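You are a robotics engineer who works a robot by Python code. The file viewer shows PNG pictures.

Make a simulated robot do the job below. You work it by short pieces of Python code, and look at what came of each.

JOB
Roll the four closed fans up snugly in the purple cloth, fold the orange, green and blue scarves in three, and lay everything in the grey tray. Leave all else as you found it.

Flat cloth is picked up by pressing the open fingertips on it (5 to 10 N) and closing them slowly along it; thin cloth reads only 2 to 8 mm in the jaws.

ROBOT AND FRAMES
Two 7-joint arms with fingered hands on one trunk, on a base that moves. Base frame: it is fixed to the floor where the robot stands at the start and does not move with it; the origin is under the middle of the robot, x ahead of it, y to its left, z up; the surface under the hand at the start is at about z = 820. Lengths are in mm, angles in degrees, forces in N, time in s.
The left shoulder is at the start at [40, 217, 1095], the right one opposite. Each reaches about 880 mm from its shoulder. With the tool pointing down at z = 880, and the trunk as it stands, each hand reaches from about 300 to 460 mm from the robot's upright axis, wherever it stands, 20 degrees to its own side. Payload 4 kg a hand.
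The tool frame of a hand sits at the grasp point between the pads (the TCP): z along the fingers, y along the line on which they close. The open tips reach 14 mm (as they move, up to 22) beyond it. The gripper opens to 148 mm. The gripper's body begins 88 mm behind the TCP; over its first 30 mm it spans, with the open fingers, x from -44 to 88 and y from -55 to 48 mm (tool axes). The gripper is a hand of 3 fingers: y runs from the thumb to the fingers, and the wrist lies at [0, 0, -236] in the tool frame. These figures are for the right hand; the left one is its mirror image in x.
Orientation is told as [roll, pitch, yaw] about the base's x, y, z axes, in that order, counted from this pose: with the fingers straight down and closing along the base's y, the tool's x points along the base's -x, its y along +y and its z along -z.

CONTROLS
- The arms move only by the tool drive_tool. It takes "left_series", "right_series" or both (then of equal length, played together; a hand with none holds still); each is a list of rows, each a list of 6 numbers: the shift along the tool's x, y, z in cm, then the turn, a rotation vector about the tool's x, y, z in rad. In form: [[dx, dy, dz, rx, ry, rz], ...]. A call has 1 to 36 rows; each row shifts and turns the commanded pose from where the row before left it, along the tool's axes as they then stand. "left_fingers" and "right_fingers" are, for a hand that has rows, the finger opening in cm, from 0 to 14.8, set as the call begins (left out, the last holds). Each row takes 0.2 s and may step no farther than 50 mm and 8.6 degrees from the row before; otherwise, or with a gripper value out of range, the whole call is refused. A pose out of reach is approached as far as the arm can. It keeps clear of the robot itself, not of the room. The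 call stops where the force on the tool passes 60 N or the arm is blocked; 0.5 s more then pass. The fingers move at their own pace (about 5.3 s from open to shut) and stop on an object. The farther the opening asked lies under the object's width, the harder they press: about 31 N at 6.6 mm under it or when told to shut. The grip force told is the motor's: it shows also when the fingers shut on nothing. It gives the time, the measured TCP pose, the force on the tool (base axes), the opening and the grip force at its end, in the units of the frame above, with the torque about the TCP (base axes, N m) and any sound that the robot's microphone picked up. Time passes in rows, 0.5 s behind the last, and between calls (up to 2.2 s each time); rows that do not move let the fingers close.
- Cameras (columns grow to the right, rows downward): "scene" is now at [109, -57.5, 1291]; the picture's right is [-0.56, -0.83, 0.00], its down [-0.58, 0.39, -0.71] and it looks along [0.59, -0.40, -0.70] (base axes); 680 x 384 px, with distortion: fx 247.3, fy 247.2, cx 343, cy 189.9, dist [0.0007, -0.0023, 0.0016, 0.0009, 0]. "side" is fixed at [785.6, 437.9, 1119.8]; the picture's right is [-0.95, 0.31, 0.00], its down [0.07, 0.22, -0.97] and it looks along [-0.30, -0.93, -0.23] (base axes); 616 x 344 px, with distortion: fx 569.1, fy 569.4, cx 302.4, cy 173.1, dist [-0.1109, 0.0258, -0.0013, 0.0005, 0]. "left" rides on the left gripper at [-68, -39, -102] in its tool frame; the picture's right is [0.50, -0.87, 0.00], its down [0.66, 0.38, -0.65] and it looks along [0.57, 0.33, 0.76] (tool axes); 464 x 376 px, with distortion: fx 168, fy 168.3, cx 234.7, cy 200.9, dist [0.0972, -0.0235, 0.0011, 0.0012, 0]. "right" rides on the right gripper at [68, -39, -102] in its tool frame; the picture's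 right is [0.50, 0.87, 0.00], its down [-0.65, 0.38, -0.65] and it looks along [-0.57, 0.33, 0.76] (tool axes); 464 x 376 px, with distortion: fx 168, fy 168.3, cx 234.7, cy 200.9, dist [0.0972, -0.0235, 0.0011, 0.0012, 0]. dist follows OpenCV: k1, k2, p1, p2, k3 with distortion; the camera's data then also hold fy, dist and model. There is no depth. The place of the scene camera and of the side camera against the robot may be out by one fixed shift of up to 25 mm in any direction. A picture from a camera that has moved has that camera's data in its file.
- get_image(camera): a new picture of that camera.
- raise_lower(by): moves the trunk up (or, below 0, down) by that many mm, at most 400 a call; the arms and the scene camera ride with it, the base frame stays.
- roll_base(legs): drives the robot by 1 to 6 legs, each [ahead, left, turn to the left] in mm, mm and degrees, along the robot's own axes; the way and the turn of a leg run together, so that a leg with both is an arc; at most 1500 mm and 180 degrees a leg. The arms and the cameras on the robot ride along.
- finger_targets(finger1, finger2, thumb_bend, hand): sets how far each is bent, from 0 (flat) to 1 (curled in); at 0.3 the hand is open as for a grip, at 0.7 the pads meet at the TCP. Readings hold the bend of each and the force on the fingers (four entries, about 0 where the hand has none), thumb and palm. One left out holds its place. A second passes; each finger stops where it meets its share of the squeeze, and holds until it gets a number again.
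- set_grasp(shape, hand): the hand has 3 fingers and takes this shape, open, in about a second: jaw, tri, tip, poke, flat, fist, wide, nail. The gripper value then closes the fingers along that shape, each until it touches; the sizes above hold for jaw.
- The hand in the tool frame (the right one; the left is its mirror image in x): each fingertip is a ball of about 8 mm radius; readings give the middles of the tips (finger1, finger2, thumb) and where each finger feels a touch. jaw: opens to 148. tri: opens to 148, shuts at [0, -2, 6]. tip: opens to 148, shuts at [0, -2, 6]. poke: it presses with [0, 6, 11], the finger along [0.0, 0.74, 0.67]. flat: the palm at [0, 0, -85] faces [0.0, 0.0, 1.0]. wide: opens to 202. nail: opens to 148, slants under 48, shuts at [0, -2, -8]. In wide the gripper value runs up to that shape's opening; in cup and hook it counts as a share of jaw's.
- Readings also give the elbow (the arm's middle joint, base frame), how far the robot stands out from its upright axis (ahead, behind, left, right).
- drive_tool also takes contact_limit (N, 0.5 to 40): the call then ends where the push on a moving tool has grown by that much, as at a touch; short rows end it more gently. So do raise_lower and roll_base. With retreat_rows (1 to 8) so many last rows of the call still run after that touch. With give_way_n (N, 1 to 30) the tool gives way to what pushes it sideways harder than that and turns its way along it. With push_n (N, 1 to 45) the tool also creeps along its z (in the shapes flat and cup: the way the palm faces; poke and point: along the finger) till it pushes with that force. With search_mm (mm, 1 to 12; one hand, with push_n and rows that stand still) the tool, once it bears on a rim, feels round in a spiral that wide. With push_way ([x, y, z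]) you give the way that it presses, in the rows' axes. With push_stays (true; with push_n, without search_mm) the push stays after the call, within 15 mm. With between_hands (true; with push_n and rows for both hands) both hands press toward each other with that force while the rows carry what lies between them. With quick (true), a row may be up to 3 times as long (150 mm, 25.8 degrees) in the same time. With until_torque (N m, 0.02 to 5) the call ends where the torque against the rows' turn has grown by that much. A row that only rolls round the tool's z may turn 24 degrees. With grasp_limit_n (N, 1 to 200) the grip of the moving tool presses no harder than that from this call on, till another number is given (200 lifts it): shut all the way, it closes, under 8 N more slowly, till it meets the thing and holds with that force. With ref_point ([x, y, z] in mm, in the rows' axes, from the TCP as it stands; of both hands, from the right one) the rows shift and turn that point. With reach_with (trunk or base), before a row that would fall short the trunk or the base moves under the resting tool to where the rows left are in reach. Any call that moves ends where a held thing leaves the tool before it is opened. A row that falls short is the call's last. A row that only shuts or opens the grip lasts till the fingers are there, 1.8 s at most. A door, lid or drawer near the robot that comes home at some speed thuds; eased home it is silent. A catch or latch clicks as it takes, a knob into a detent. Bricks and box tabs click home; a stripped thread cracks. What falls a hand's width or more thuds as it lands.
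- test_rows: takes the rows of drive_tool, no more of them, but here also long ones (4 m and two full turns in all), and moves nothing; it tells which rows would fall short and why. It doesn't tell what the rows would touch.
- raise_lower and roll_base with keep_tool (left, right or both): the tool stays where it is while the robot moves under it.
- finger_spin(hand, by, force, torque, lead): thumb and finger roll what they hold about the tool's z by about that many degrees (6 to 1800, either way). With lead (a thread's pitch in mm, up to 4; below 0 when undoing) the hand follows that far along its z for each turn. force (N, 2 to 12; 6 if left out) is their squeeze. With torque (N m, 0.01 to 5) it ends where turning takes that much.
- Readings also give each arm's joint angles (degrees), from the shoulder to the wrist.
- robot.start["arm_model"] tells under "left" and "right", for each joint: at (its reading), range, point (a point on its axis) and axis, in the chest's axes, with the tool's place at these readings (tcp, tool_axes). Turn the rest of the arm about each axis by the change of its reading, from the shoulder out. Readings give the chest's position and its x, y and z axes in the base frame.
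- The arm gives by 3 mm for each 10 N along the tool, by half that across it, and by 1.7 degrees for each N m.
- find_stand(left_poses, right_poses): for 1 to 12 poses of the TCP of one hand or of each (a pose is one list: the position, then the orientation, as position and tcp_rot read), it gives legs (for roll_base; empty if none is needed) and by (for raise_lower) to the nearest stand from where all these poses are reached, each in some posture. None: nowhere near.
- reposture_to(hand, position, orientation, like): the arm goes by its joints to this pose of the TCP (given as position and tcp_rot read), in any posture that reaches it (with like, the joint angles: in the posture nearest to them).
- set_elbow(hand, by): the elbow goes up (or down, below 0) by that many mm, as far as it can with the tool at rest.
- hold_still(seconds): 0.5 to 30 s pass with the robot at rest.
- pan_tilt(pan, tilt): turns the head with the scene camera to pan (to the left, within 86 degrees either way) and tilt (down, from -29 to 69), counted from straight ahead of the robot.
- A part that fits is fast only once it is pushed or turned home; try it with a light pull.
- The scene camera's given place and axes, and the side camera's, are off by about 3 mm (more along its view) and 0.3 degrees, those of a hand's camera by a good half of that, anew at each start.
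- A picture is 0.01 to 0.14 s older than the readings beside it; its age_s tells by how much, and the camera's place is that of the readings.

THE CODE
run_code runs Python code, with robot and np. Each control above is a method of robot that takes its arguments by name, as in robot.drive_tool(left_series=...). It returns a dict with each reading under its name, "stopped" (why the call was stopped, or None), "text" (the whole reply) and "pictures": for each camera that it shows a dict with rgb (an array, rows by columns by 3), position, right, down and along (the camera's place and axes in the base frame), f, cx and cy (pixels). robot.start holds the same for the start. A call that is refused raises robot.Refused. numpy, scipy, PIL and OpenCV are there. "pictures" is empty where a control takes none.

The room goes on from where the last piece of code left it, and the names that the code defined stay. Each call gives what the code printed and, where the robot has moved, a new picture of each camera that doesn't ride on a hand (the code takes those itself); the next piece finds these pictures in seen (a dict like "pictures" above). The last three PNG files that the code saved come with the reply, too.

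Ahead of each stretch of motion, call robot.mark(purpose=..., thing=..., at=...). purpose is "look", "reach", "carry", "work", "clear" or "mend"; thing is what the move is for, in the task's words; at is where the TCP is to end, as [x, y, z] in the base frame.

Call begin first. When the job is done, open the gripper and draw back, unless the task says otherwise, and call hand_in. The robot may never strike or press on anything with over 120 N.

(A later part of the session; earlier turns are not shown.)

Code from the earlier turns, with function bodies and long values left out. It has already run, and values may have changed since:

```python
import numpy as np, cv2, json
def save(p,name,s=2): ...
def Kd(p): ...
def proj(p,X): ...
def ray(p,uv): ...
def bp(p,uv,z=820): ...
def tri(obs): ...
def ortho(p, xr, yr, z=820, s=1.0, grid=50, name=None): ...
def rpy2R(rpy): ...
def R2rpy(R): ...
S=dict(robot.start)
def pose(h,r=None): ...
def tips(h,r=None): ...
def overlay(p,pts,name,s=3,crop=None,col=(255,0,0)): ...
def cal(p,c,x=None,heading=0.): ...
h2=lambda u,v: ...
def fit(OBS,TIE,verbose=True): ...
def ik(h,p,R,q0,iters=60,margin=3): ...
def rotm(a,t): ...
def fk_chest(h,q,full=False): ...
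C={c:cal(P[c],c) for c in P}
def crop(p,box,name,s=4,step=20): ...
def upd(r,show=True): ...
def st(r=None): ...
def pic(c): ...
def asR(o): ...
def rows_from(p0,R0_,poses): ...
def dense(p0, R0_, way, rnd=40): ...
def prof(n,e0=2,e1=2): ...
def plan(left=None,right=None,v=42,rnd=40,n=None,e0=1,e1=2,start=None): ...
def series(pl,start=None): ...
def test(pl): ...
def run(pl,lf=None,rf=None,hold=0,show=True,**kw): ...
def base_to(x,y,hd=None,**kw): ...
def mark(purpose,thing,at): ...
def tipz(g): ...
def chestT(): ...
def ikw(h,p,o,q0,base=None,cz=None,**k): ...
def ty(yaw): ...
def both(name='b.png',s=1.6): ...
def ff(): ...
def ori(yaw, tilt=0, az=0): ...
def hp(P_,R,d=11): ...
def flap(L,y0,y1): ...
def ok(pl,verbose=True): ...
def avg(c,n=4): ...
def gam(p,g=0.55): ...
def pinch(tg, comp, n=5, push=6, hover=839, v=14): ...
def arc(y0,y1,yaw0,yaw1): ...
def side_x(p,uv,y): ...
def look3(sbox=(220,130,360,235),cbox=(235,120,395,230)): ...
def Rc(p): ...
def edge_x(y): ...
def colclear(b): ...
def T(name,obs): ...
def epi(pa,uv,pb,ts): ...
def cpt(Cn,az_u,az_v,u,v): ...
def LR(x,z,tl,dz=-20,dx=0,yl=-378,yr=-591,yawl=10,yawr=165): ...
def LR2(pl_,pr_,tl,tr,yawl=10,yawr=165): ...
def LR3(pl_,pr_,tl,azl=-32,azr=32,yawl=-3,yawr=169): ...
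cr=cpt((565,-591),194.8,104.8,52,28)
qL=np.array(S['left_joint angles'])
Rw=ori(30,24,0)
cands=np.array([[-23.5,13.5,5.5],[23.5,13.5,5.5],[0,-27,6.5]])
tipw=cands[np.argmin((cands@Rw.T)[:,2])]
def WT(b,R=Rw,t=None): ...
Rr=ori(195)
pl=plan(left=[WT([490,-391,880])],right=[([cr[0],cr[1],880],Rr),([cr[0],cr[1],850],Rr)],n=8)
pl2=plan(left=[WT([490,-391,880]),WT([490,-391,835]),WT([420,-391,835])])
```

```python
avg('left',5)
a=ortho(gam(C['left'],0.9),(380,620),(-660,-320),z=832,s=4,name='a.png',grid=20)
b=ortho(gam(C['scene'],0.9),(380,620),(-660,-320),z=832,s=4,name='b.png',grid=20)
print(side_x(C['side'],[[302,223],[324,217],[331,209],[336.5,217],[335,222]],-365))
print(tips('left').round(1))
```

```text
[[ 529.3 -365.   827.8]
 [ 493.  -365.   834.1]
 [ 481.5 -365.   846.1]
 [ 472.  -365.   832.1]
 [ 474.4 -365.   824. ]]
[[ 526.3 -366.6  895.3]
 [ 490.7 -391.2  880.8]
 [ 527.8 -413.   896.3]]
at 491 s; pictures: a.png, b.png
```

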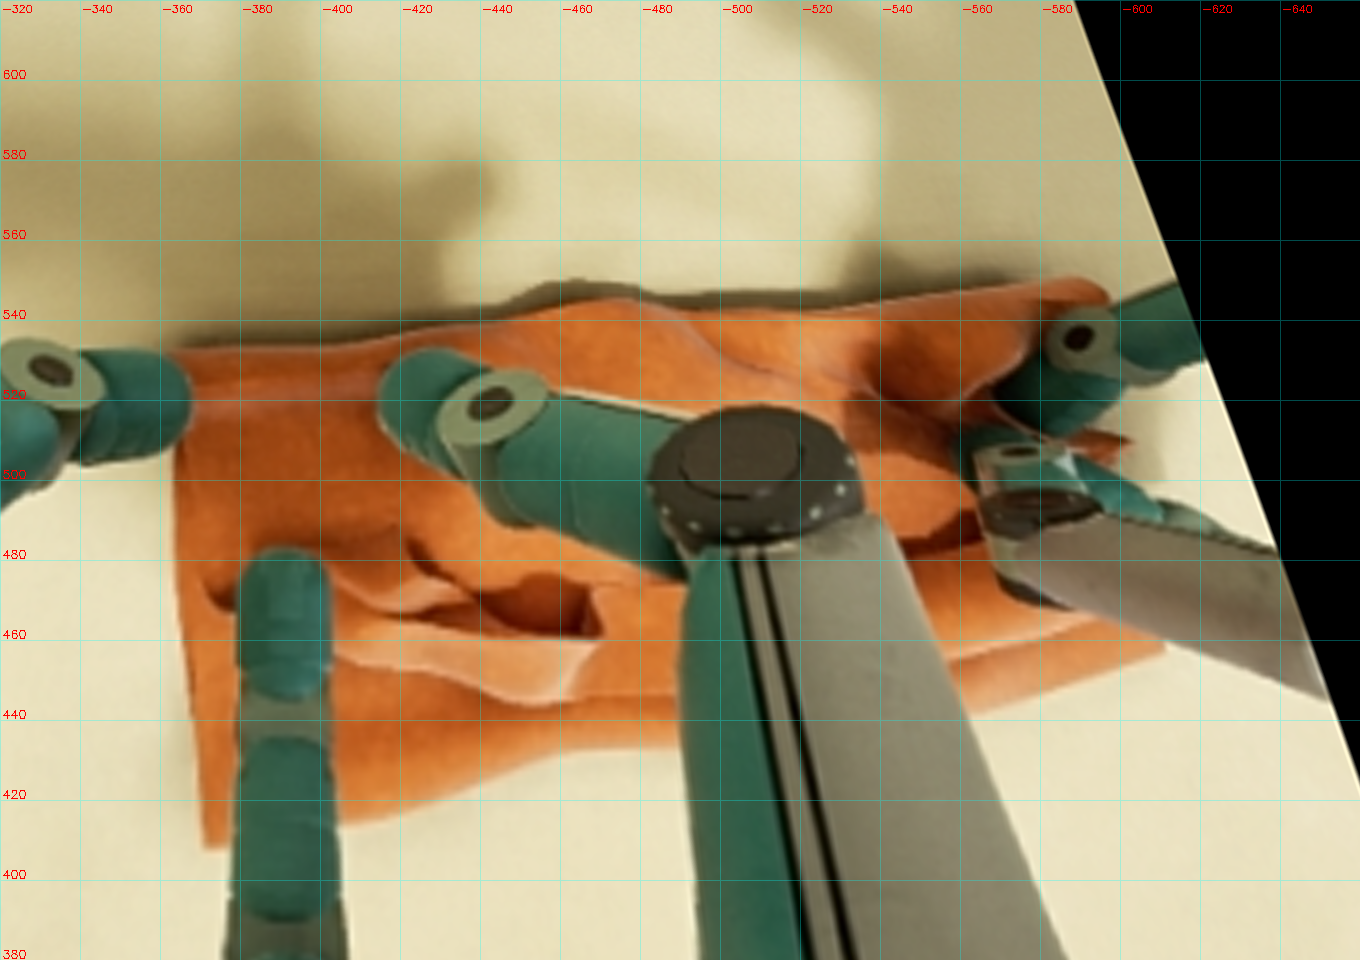

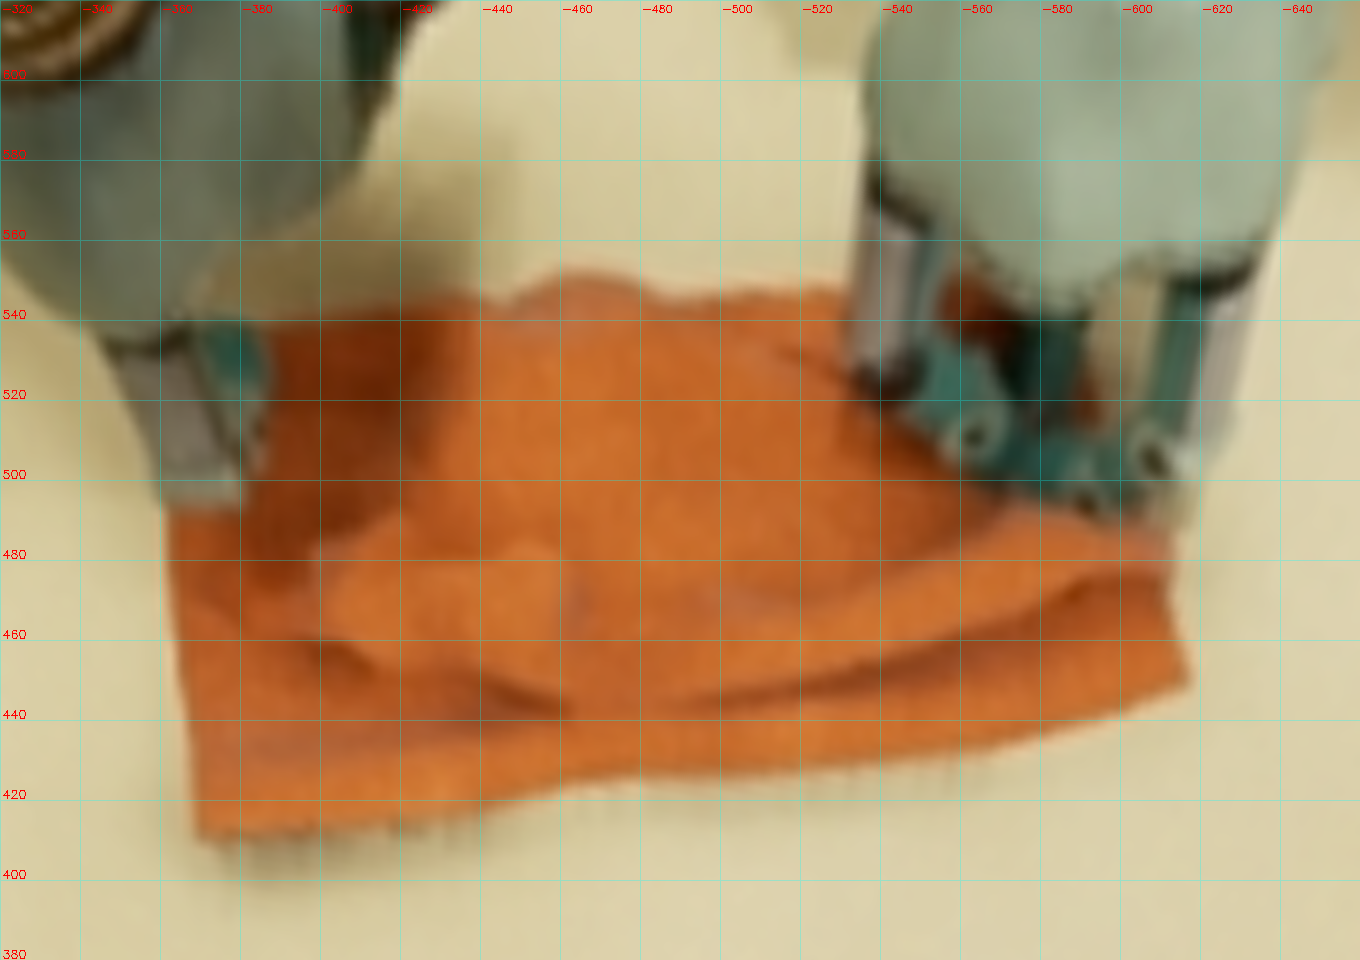

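```python
tipw=np.array(S['left_fingertips'][1]);print(tipw)
pl=plan(left=[WT([486,-411,858]),WT([483,-411,832.5]),WT([424,-374,832.5]),WT([420,-372,850]),WT([455,-385,880])],v=16,rnd=6)
if ok(pl):
    mark('work','orange scarf',WT([424,-374,832.5])[0])
    run(pl)
    look3()
```

```text
[22.8 12.5  5.5]
t 494.4 stopped: None base [17.0, -484.8, -1.4] chest [22.6, -483.4, 1182.5]
  left [477.0, -384.3, 895.6] [-12.4, -20.8, 32.4] F [-0.3, 0.2, -0.4] gap 38.3 g 0.1 q [108, 23, -128, 129, -144, 76, 35]
  right [507.8, -576.4, 837.5] [0.2, 0.1, -164.7] F [1.1, -0.2, 7.6] gap 1.3 g 29.8 q [101, 16, -128, 96, -100, 64, -50]
   err left [0.5 0.1 0. ] 0.3 rows 14
at 494 s; pictures: scene, side, a.png, c.png, b.png
```

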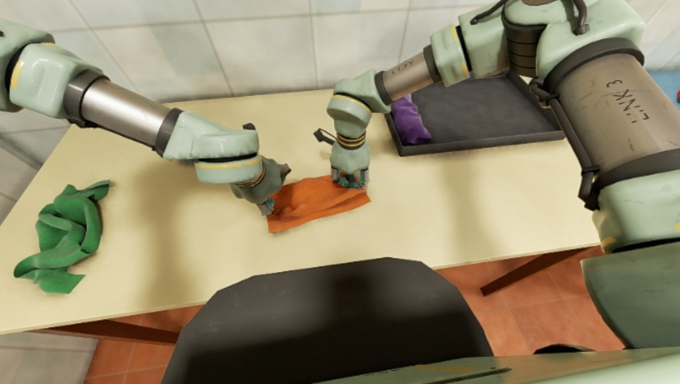

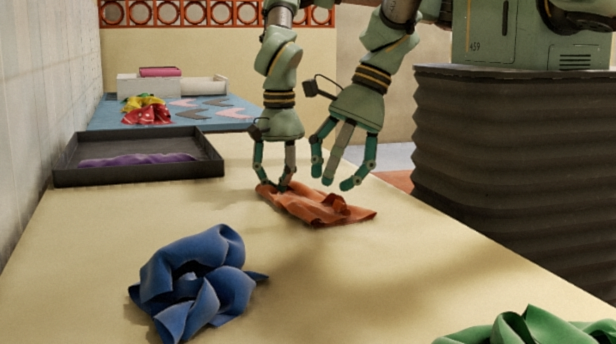

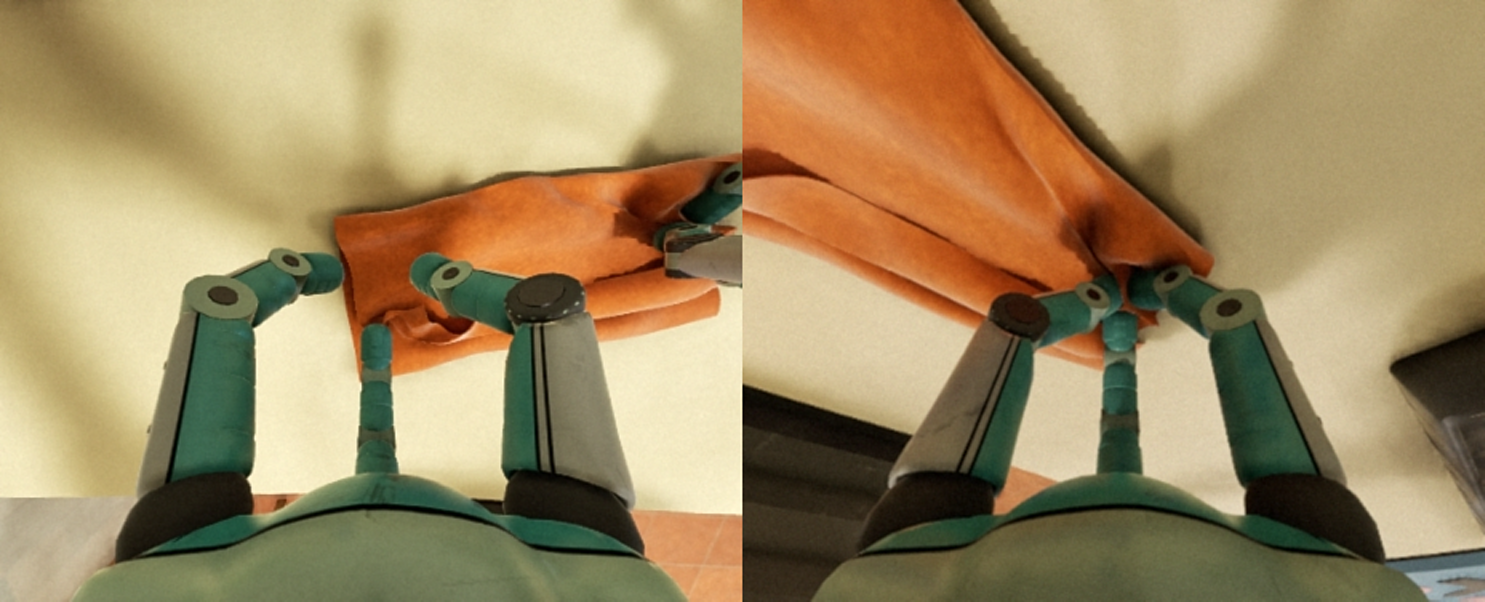

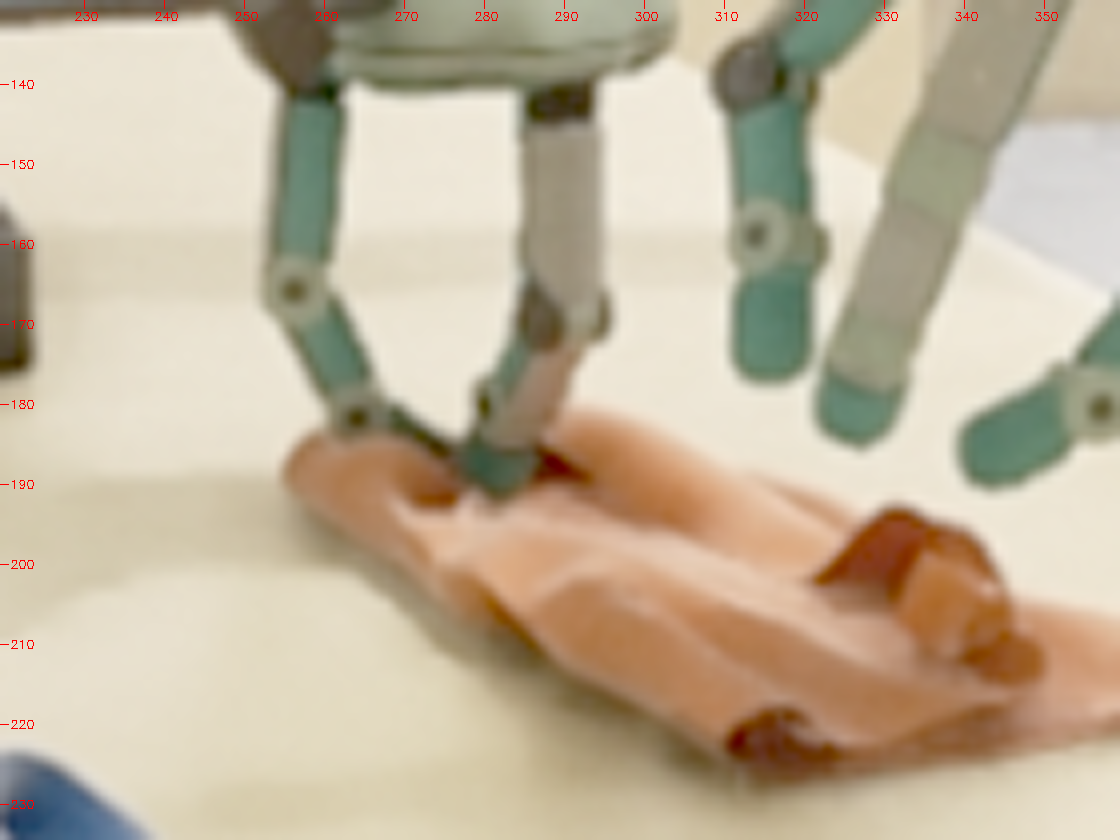

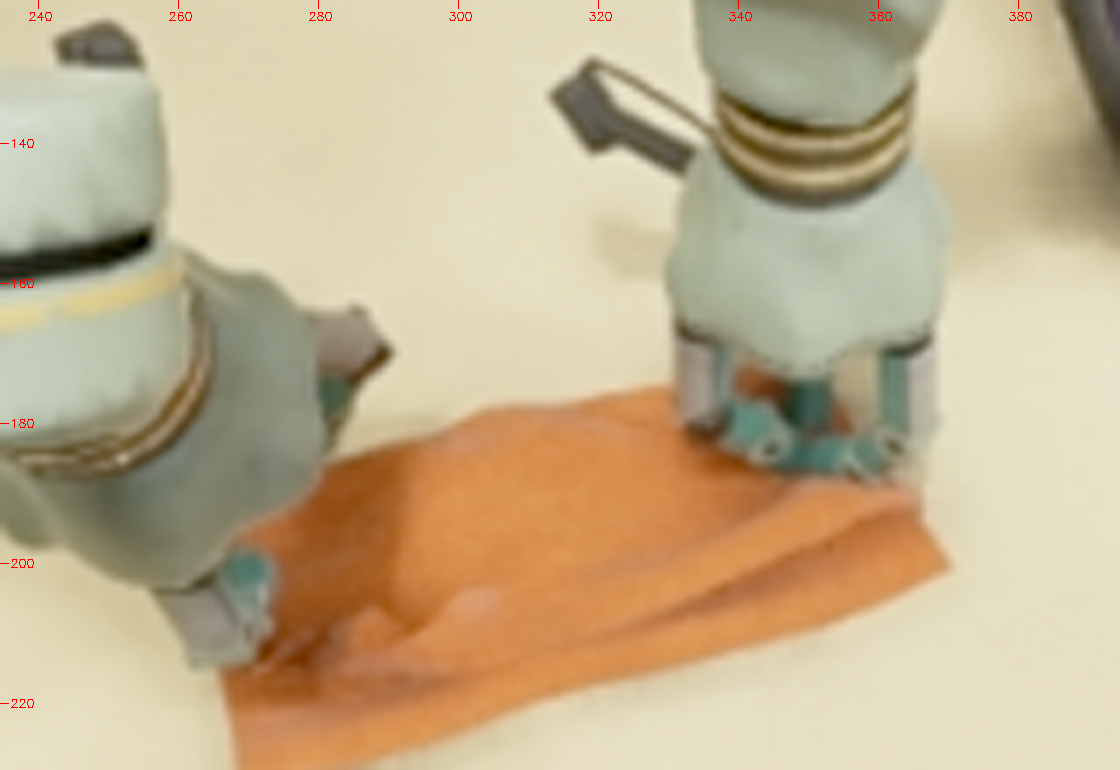

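```python
avg('left',5)
a=ortho(gam(C['left'],0.8),(380,620),(-660,-320),z=832,s=4,name='a.png',grid=20)
crop(gam(avg('side',6),0.5),(290,170,390,235),'c.png',s=12,step=10)
crop(gam(C['left'],0.7),(190,150,340,260),'b.png',s=9,step=10)
```

```text
at 494 s; pictures: a.png, c.png, b.png
```

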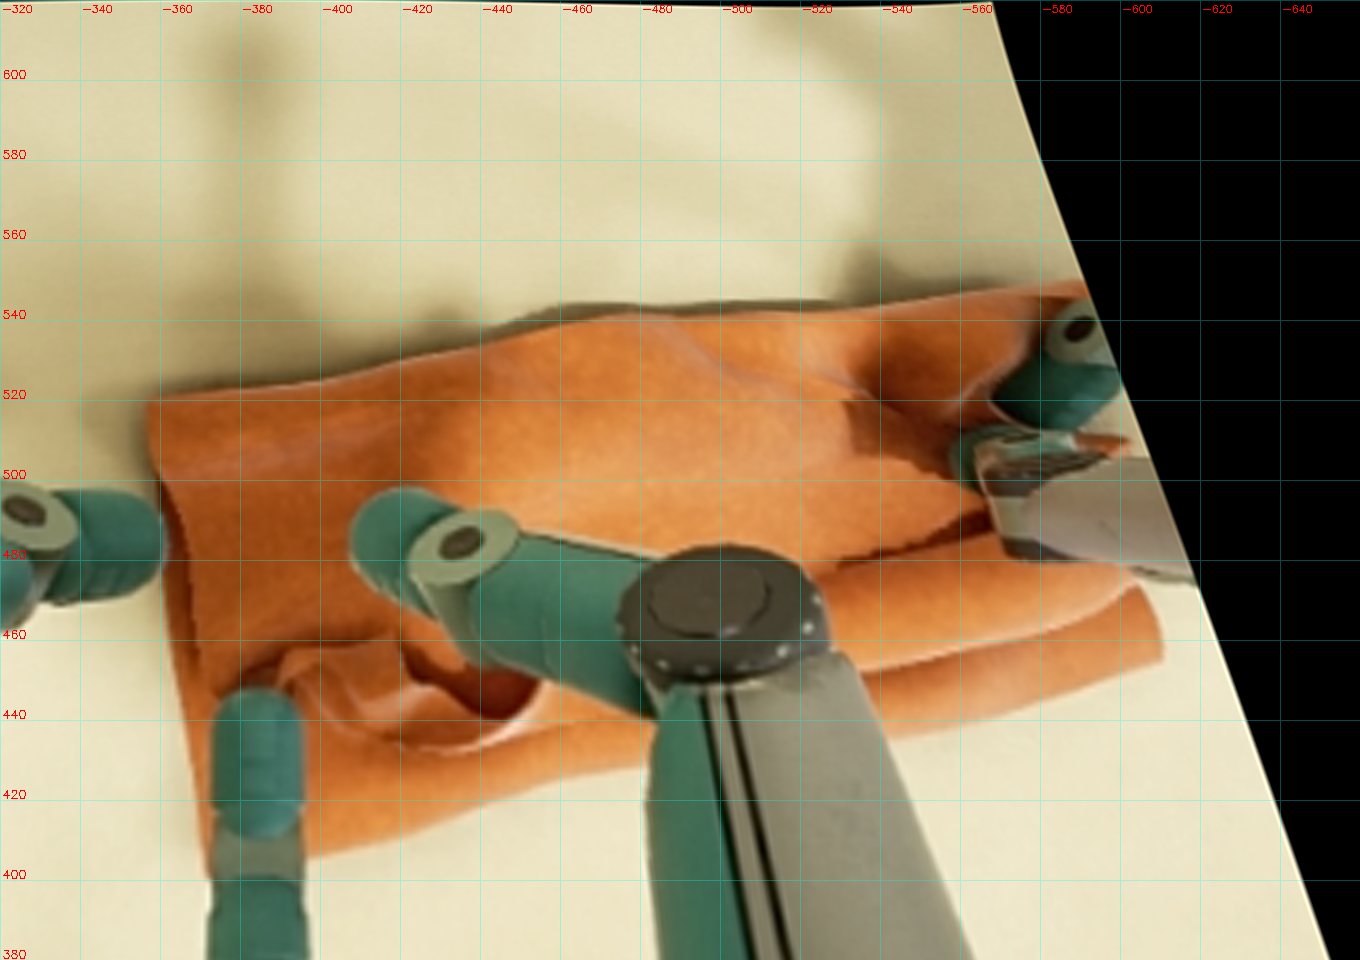

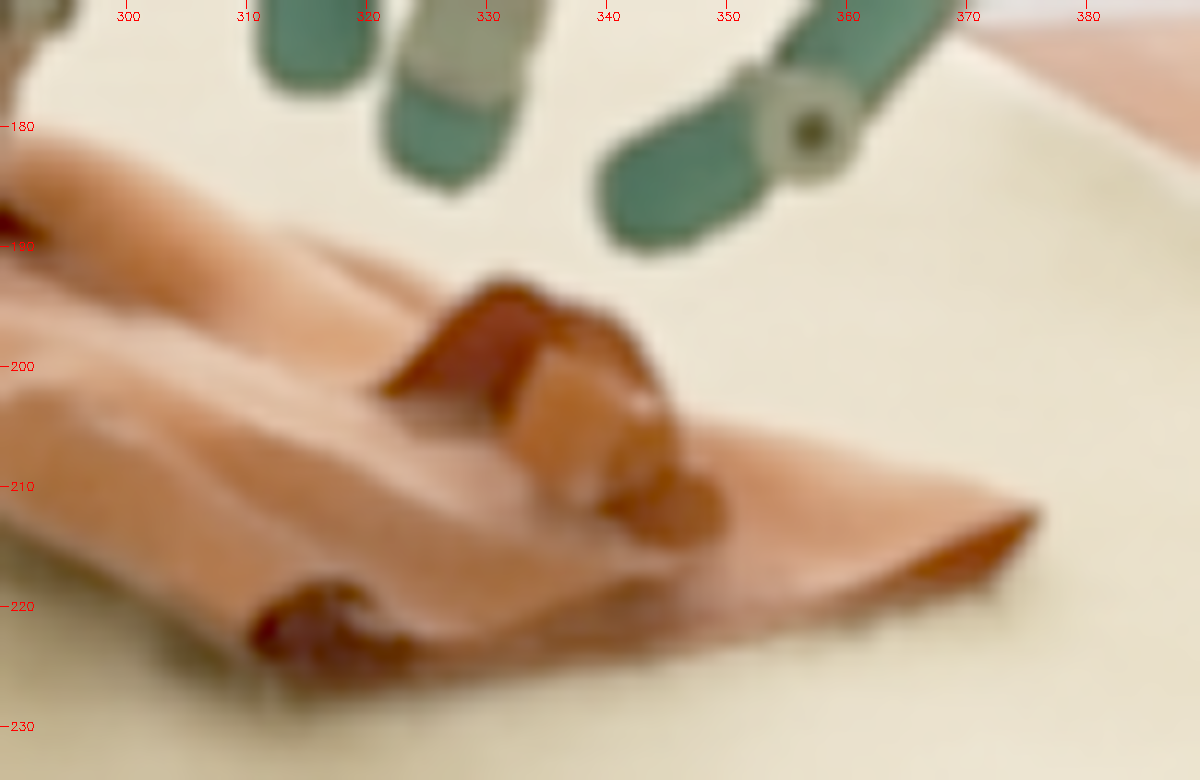

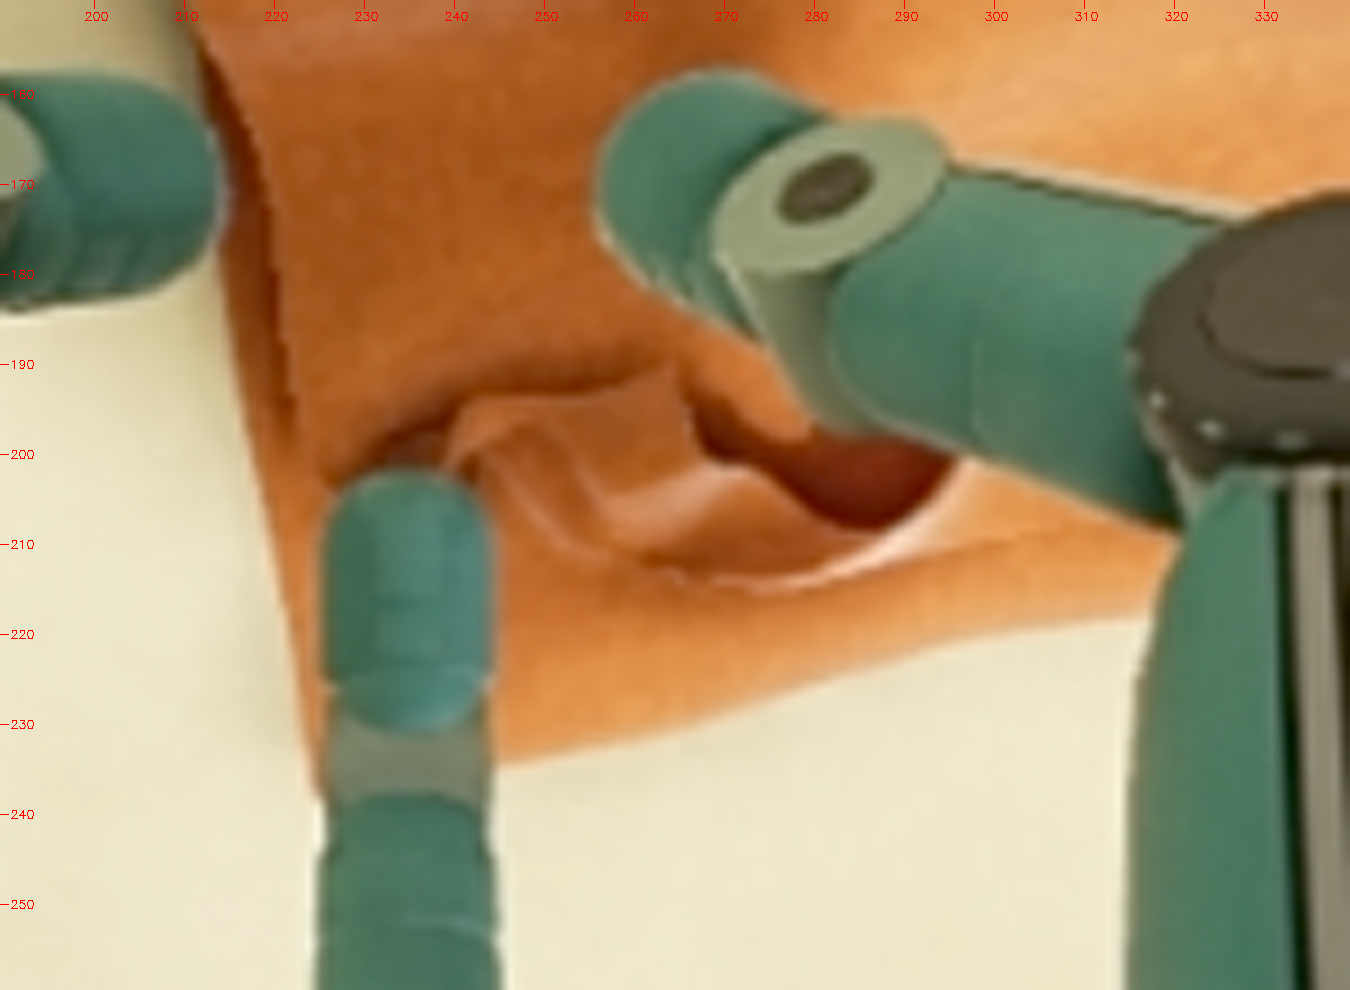

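```python
pr,Rr=pose('right')
pl=plan(left=[([484,-390,885],ori(8))],right=[(pr+[0,-4,38],Rr)],v=22)
if ok(pl):
    mark('carry','orange scarf',pr+[0,-4,38])
    run(pl)
    look3()
```

```text
t 497.0 stopped: None base [17.0, -484.8, -1.4] chest [23.5, -483.6, 1183.5]
  left [484.6, -390.0, 884.9] [0.0, 0.1, 7.7] F [-0.1, 0.3, -0.1] gap 38.3 g 0.1 q [108, 21, -127, 106, -99, 66, -22]
  right [507.6, -582.1, 871.6] [0.1, -0.1, -164.7] F [0.6, 0.4, -0.6] gap 1.1 g 29.6 q [104, 18, -126, 98, -98, 67, -52]
   err left [ 0.6  0.  -0.1] 0.3 rows 10
   err right [-0.2 -1.7 -3.9] 0.2 rows 10
at 497 s; pictures: scene, side, a.png, c.png, b.png
```

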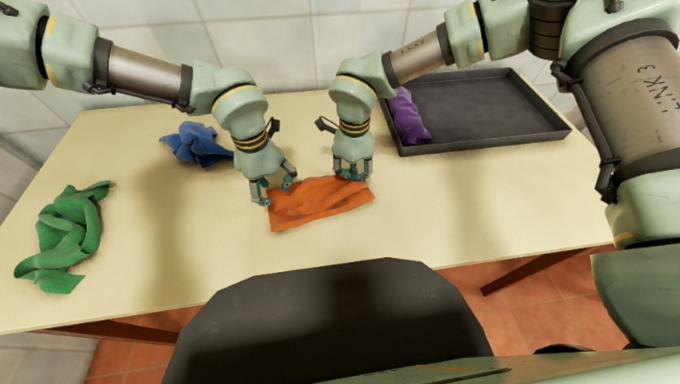

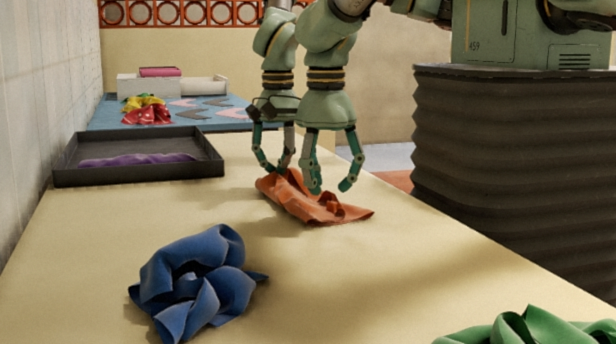

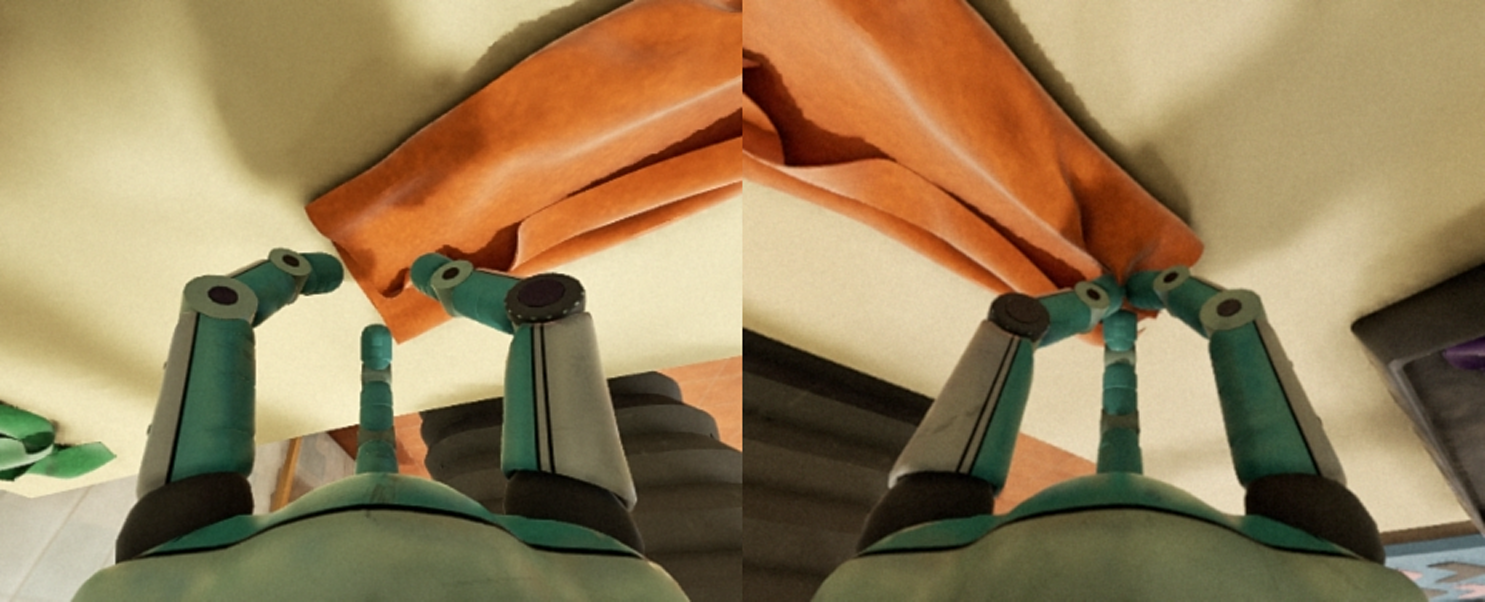

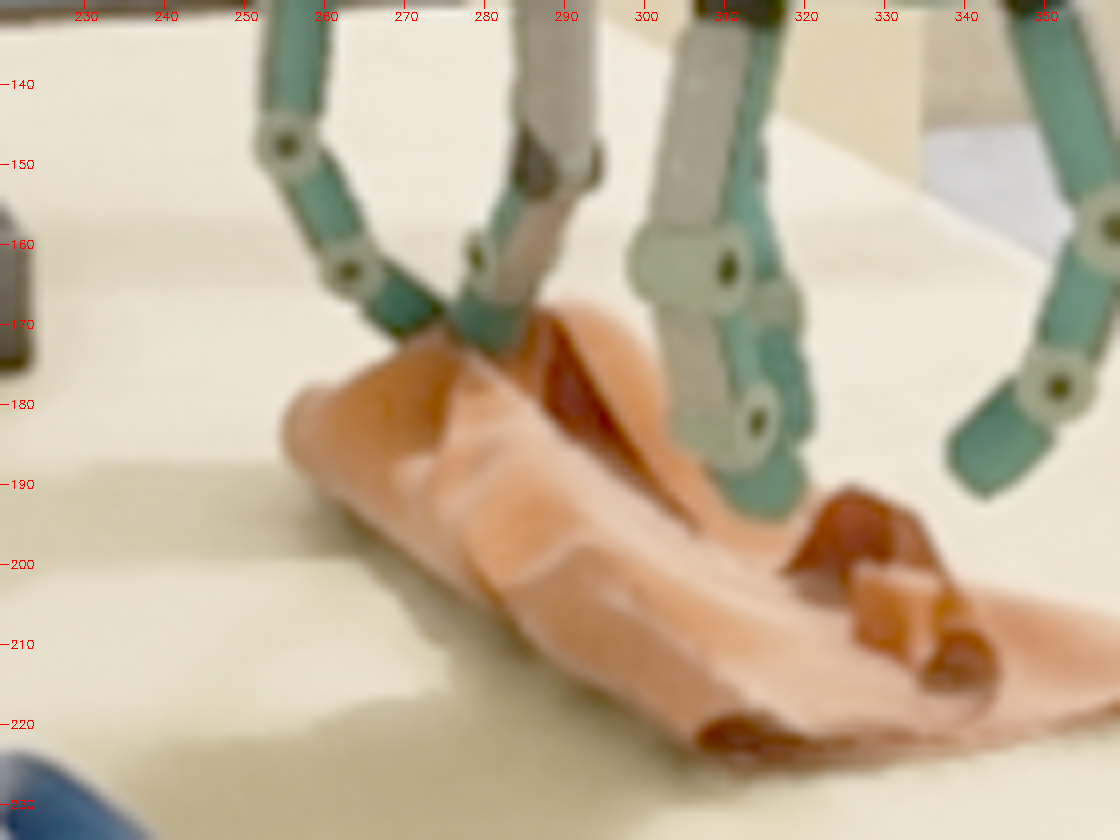

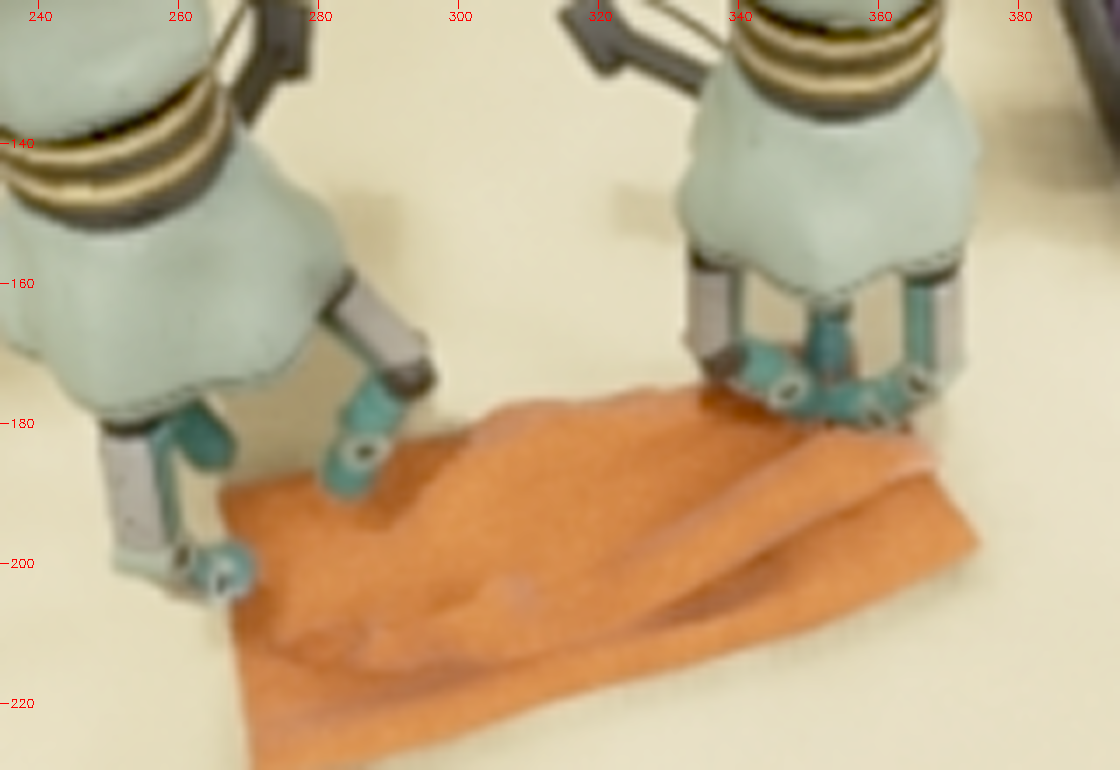

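```python
avg('left',5);avg('right',5)
a=ortho(gam(C['left'],0.8),(380,620),(-660,-320),z=830,s=4,name='a.png',grid=20)
b=ortho(gam(C['right'],0.8),(380,620),(-660,-320),z=830,s=4,name='b.png',grid=20)
crop(gam(avg('side',6),0.7),(235,150,390,235),'c.png',s=9,step=10)
```

```text
at 497 s; pictures: a.png, b.png, c.png
```

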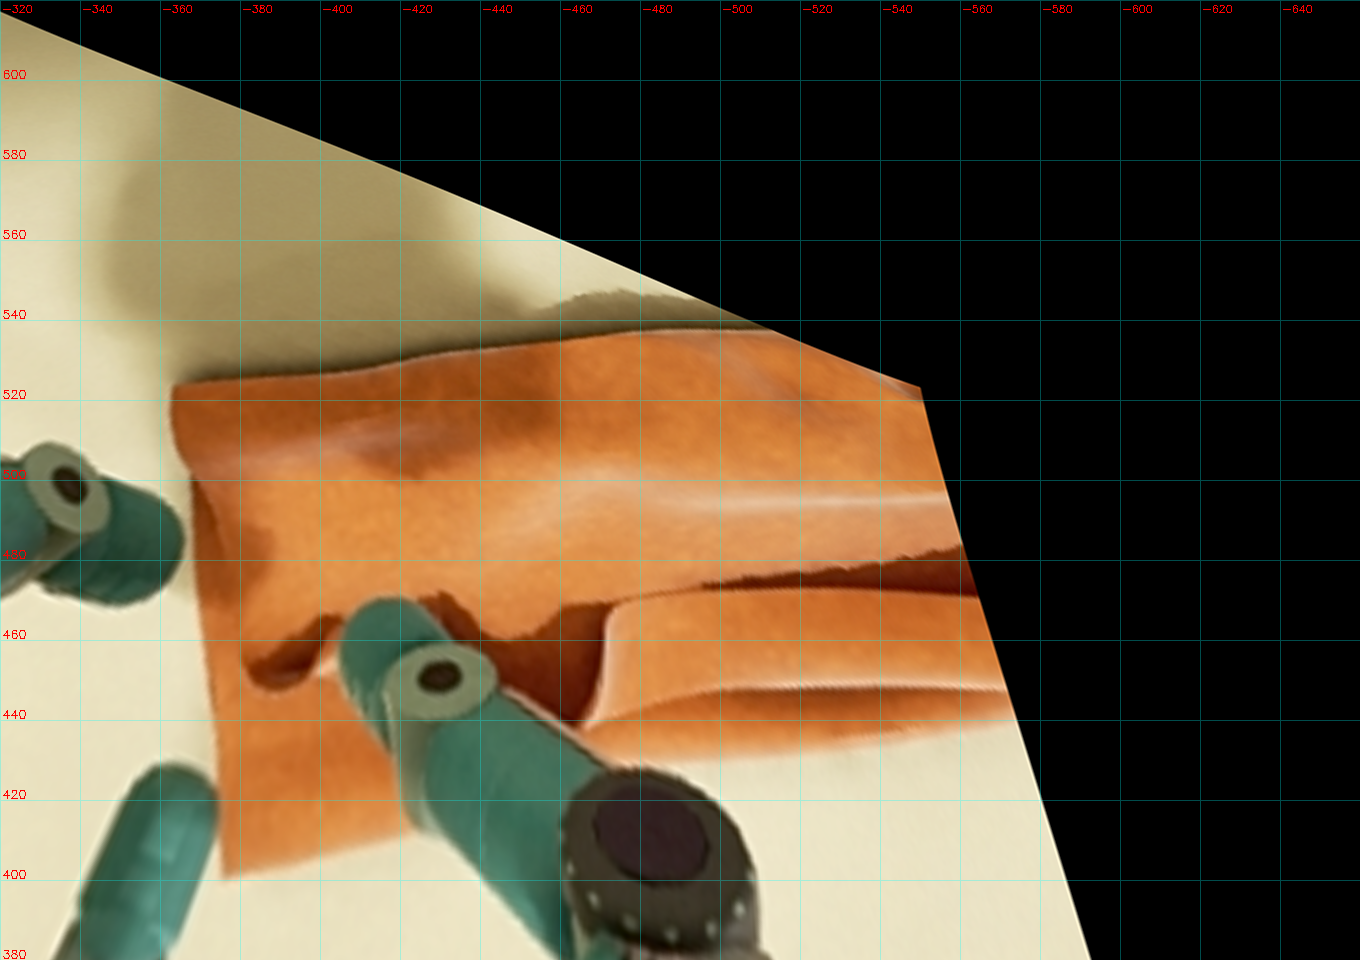

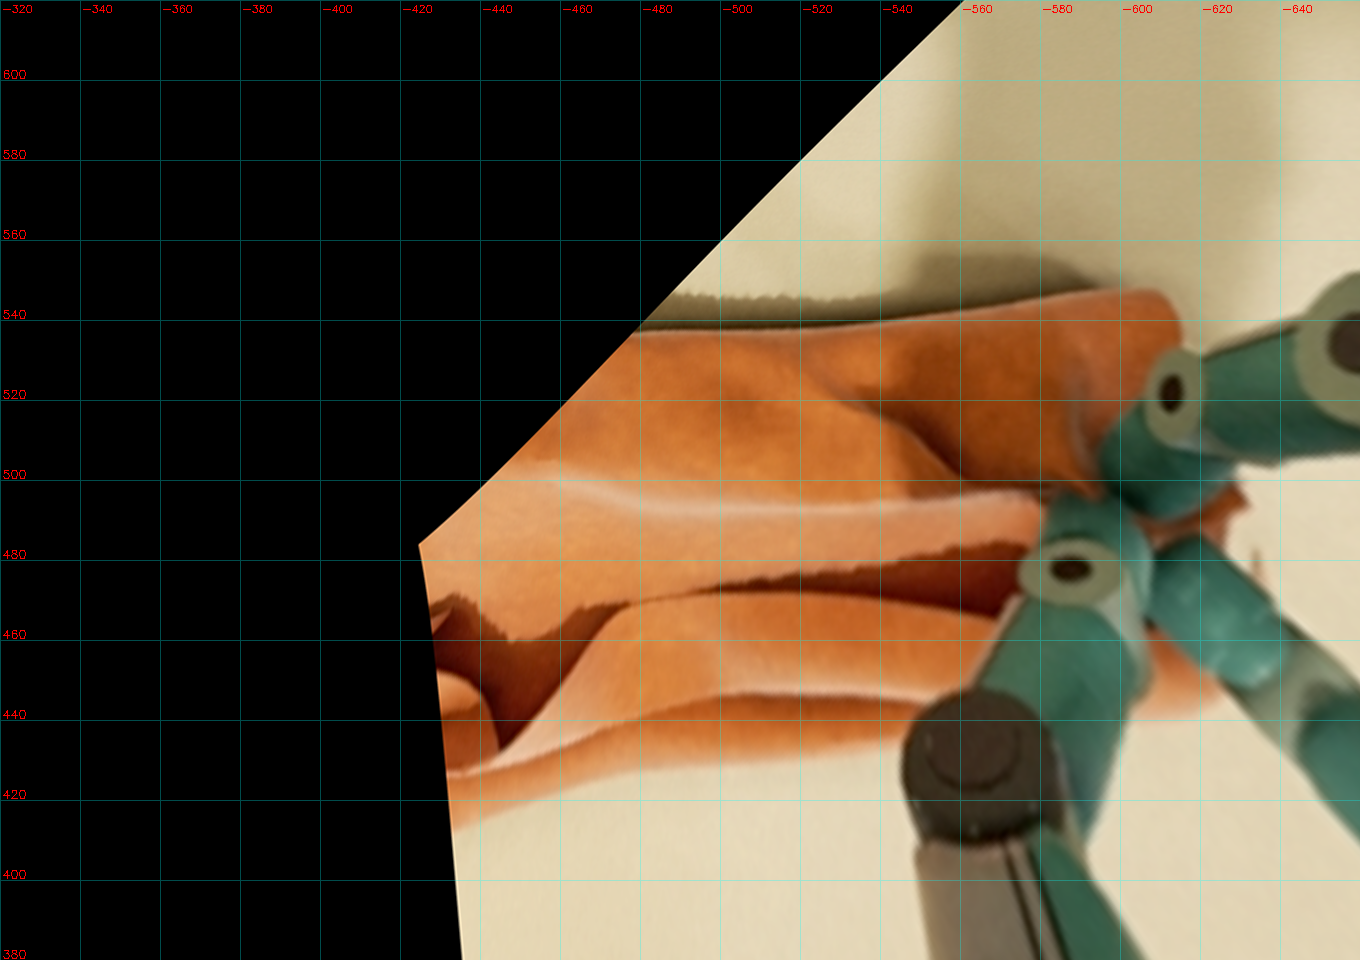

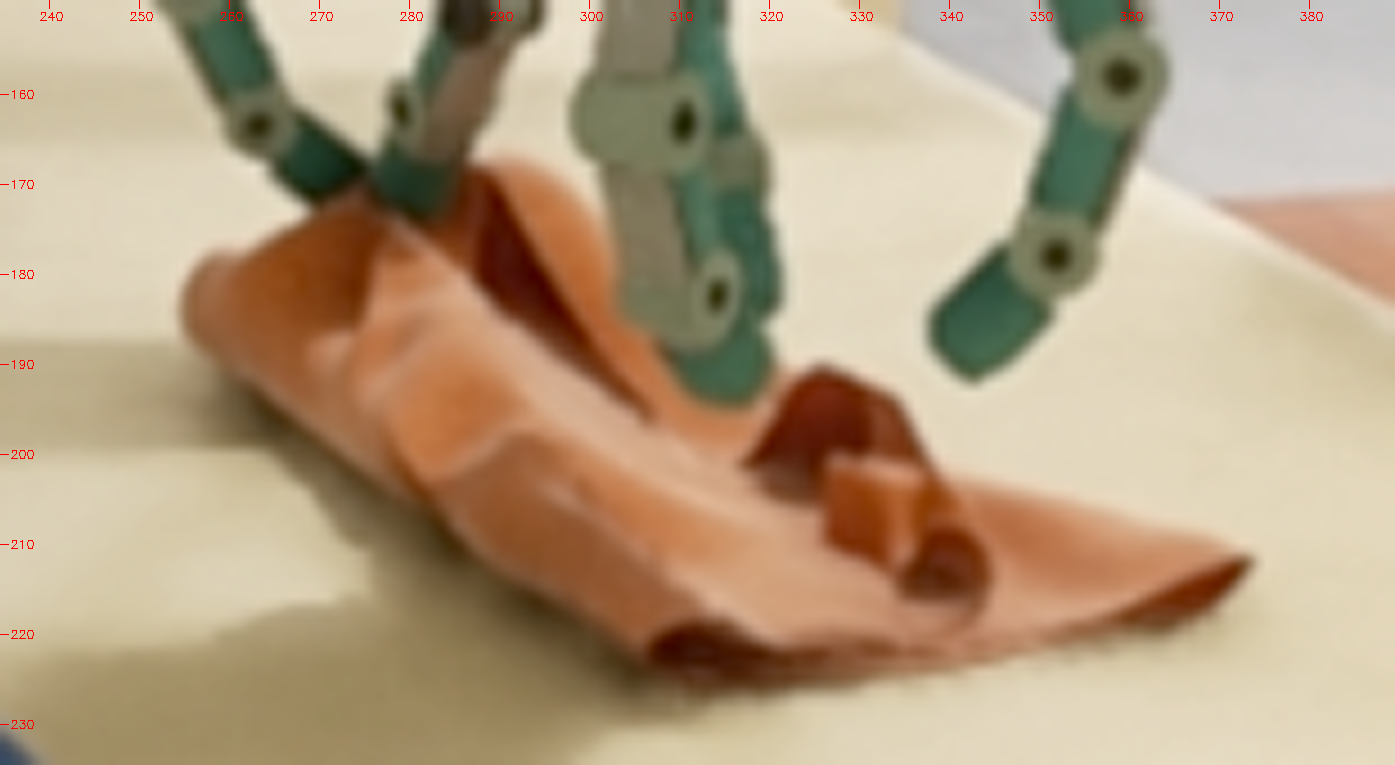

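```python
b=ortho(gam(avg('scene',6),0.9),(380,620),(-660,-320),z=830,s=4,name='b.png',grid=20)
crop(gam(C['right'],0.7),(190,140,310,240),'a.png',s=10,step=10)
uv=proj(C['right'],np.array([442,-627,830.]));print(uv)
print(tri([(C['right'],uv),(C['scene'],[374.3,197.2])]))
```

```text
[223.32795565 218.40168139]
(array([ 450.91560317, -623.64701688,  841.00736909]), [3.7, 3.7])
at 497 s; pictures: b.png, a.png
```

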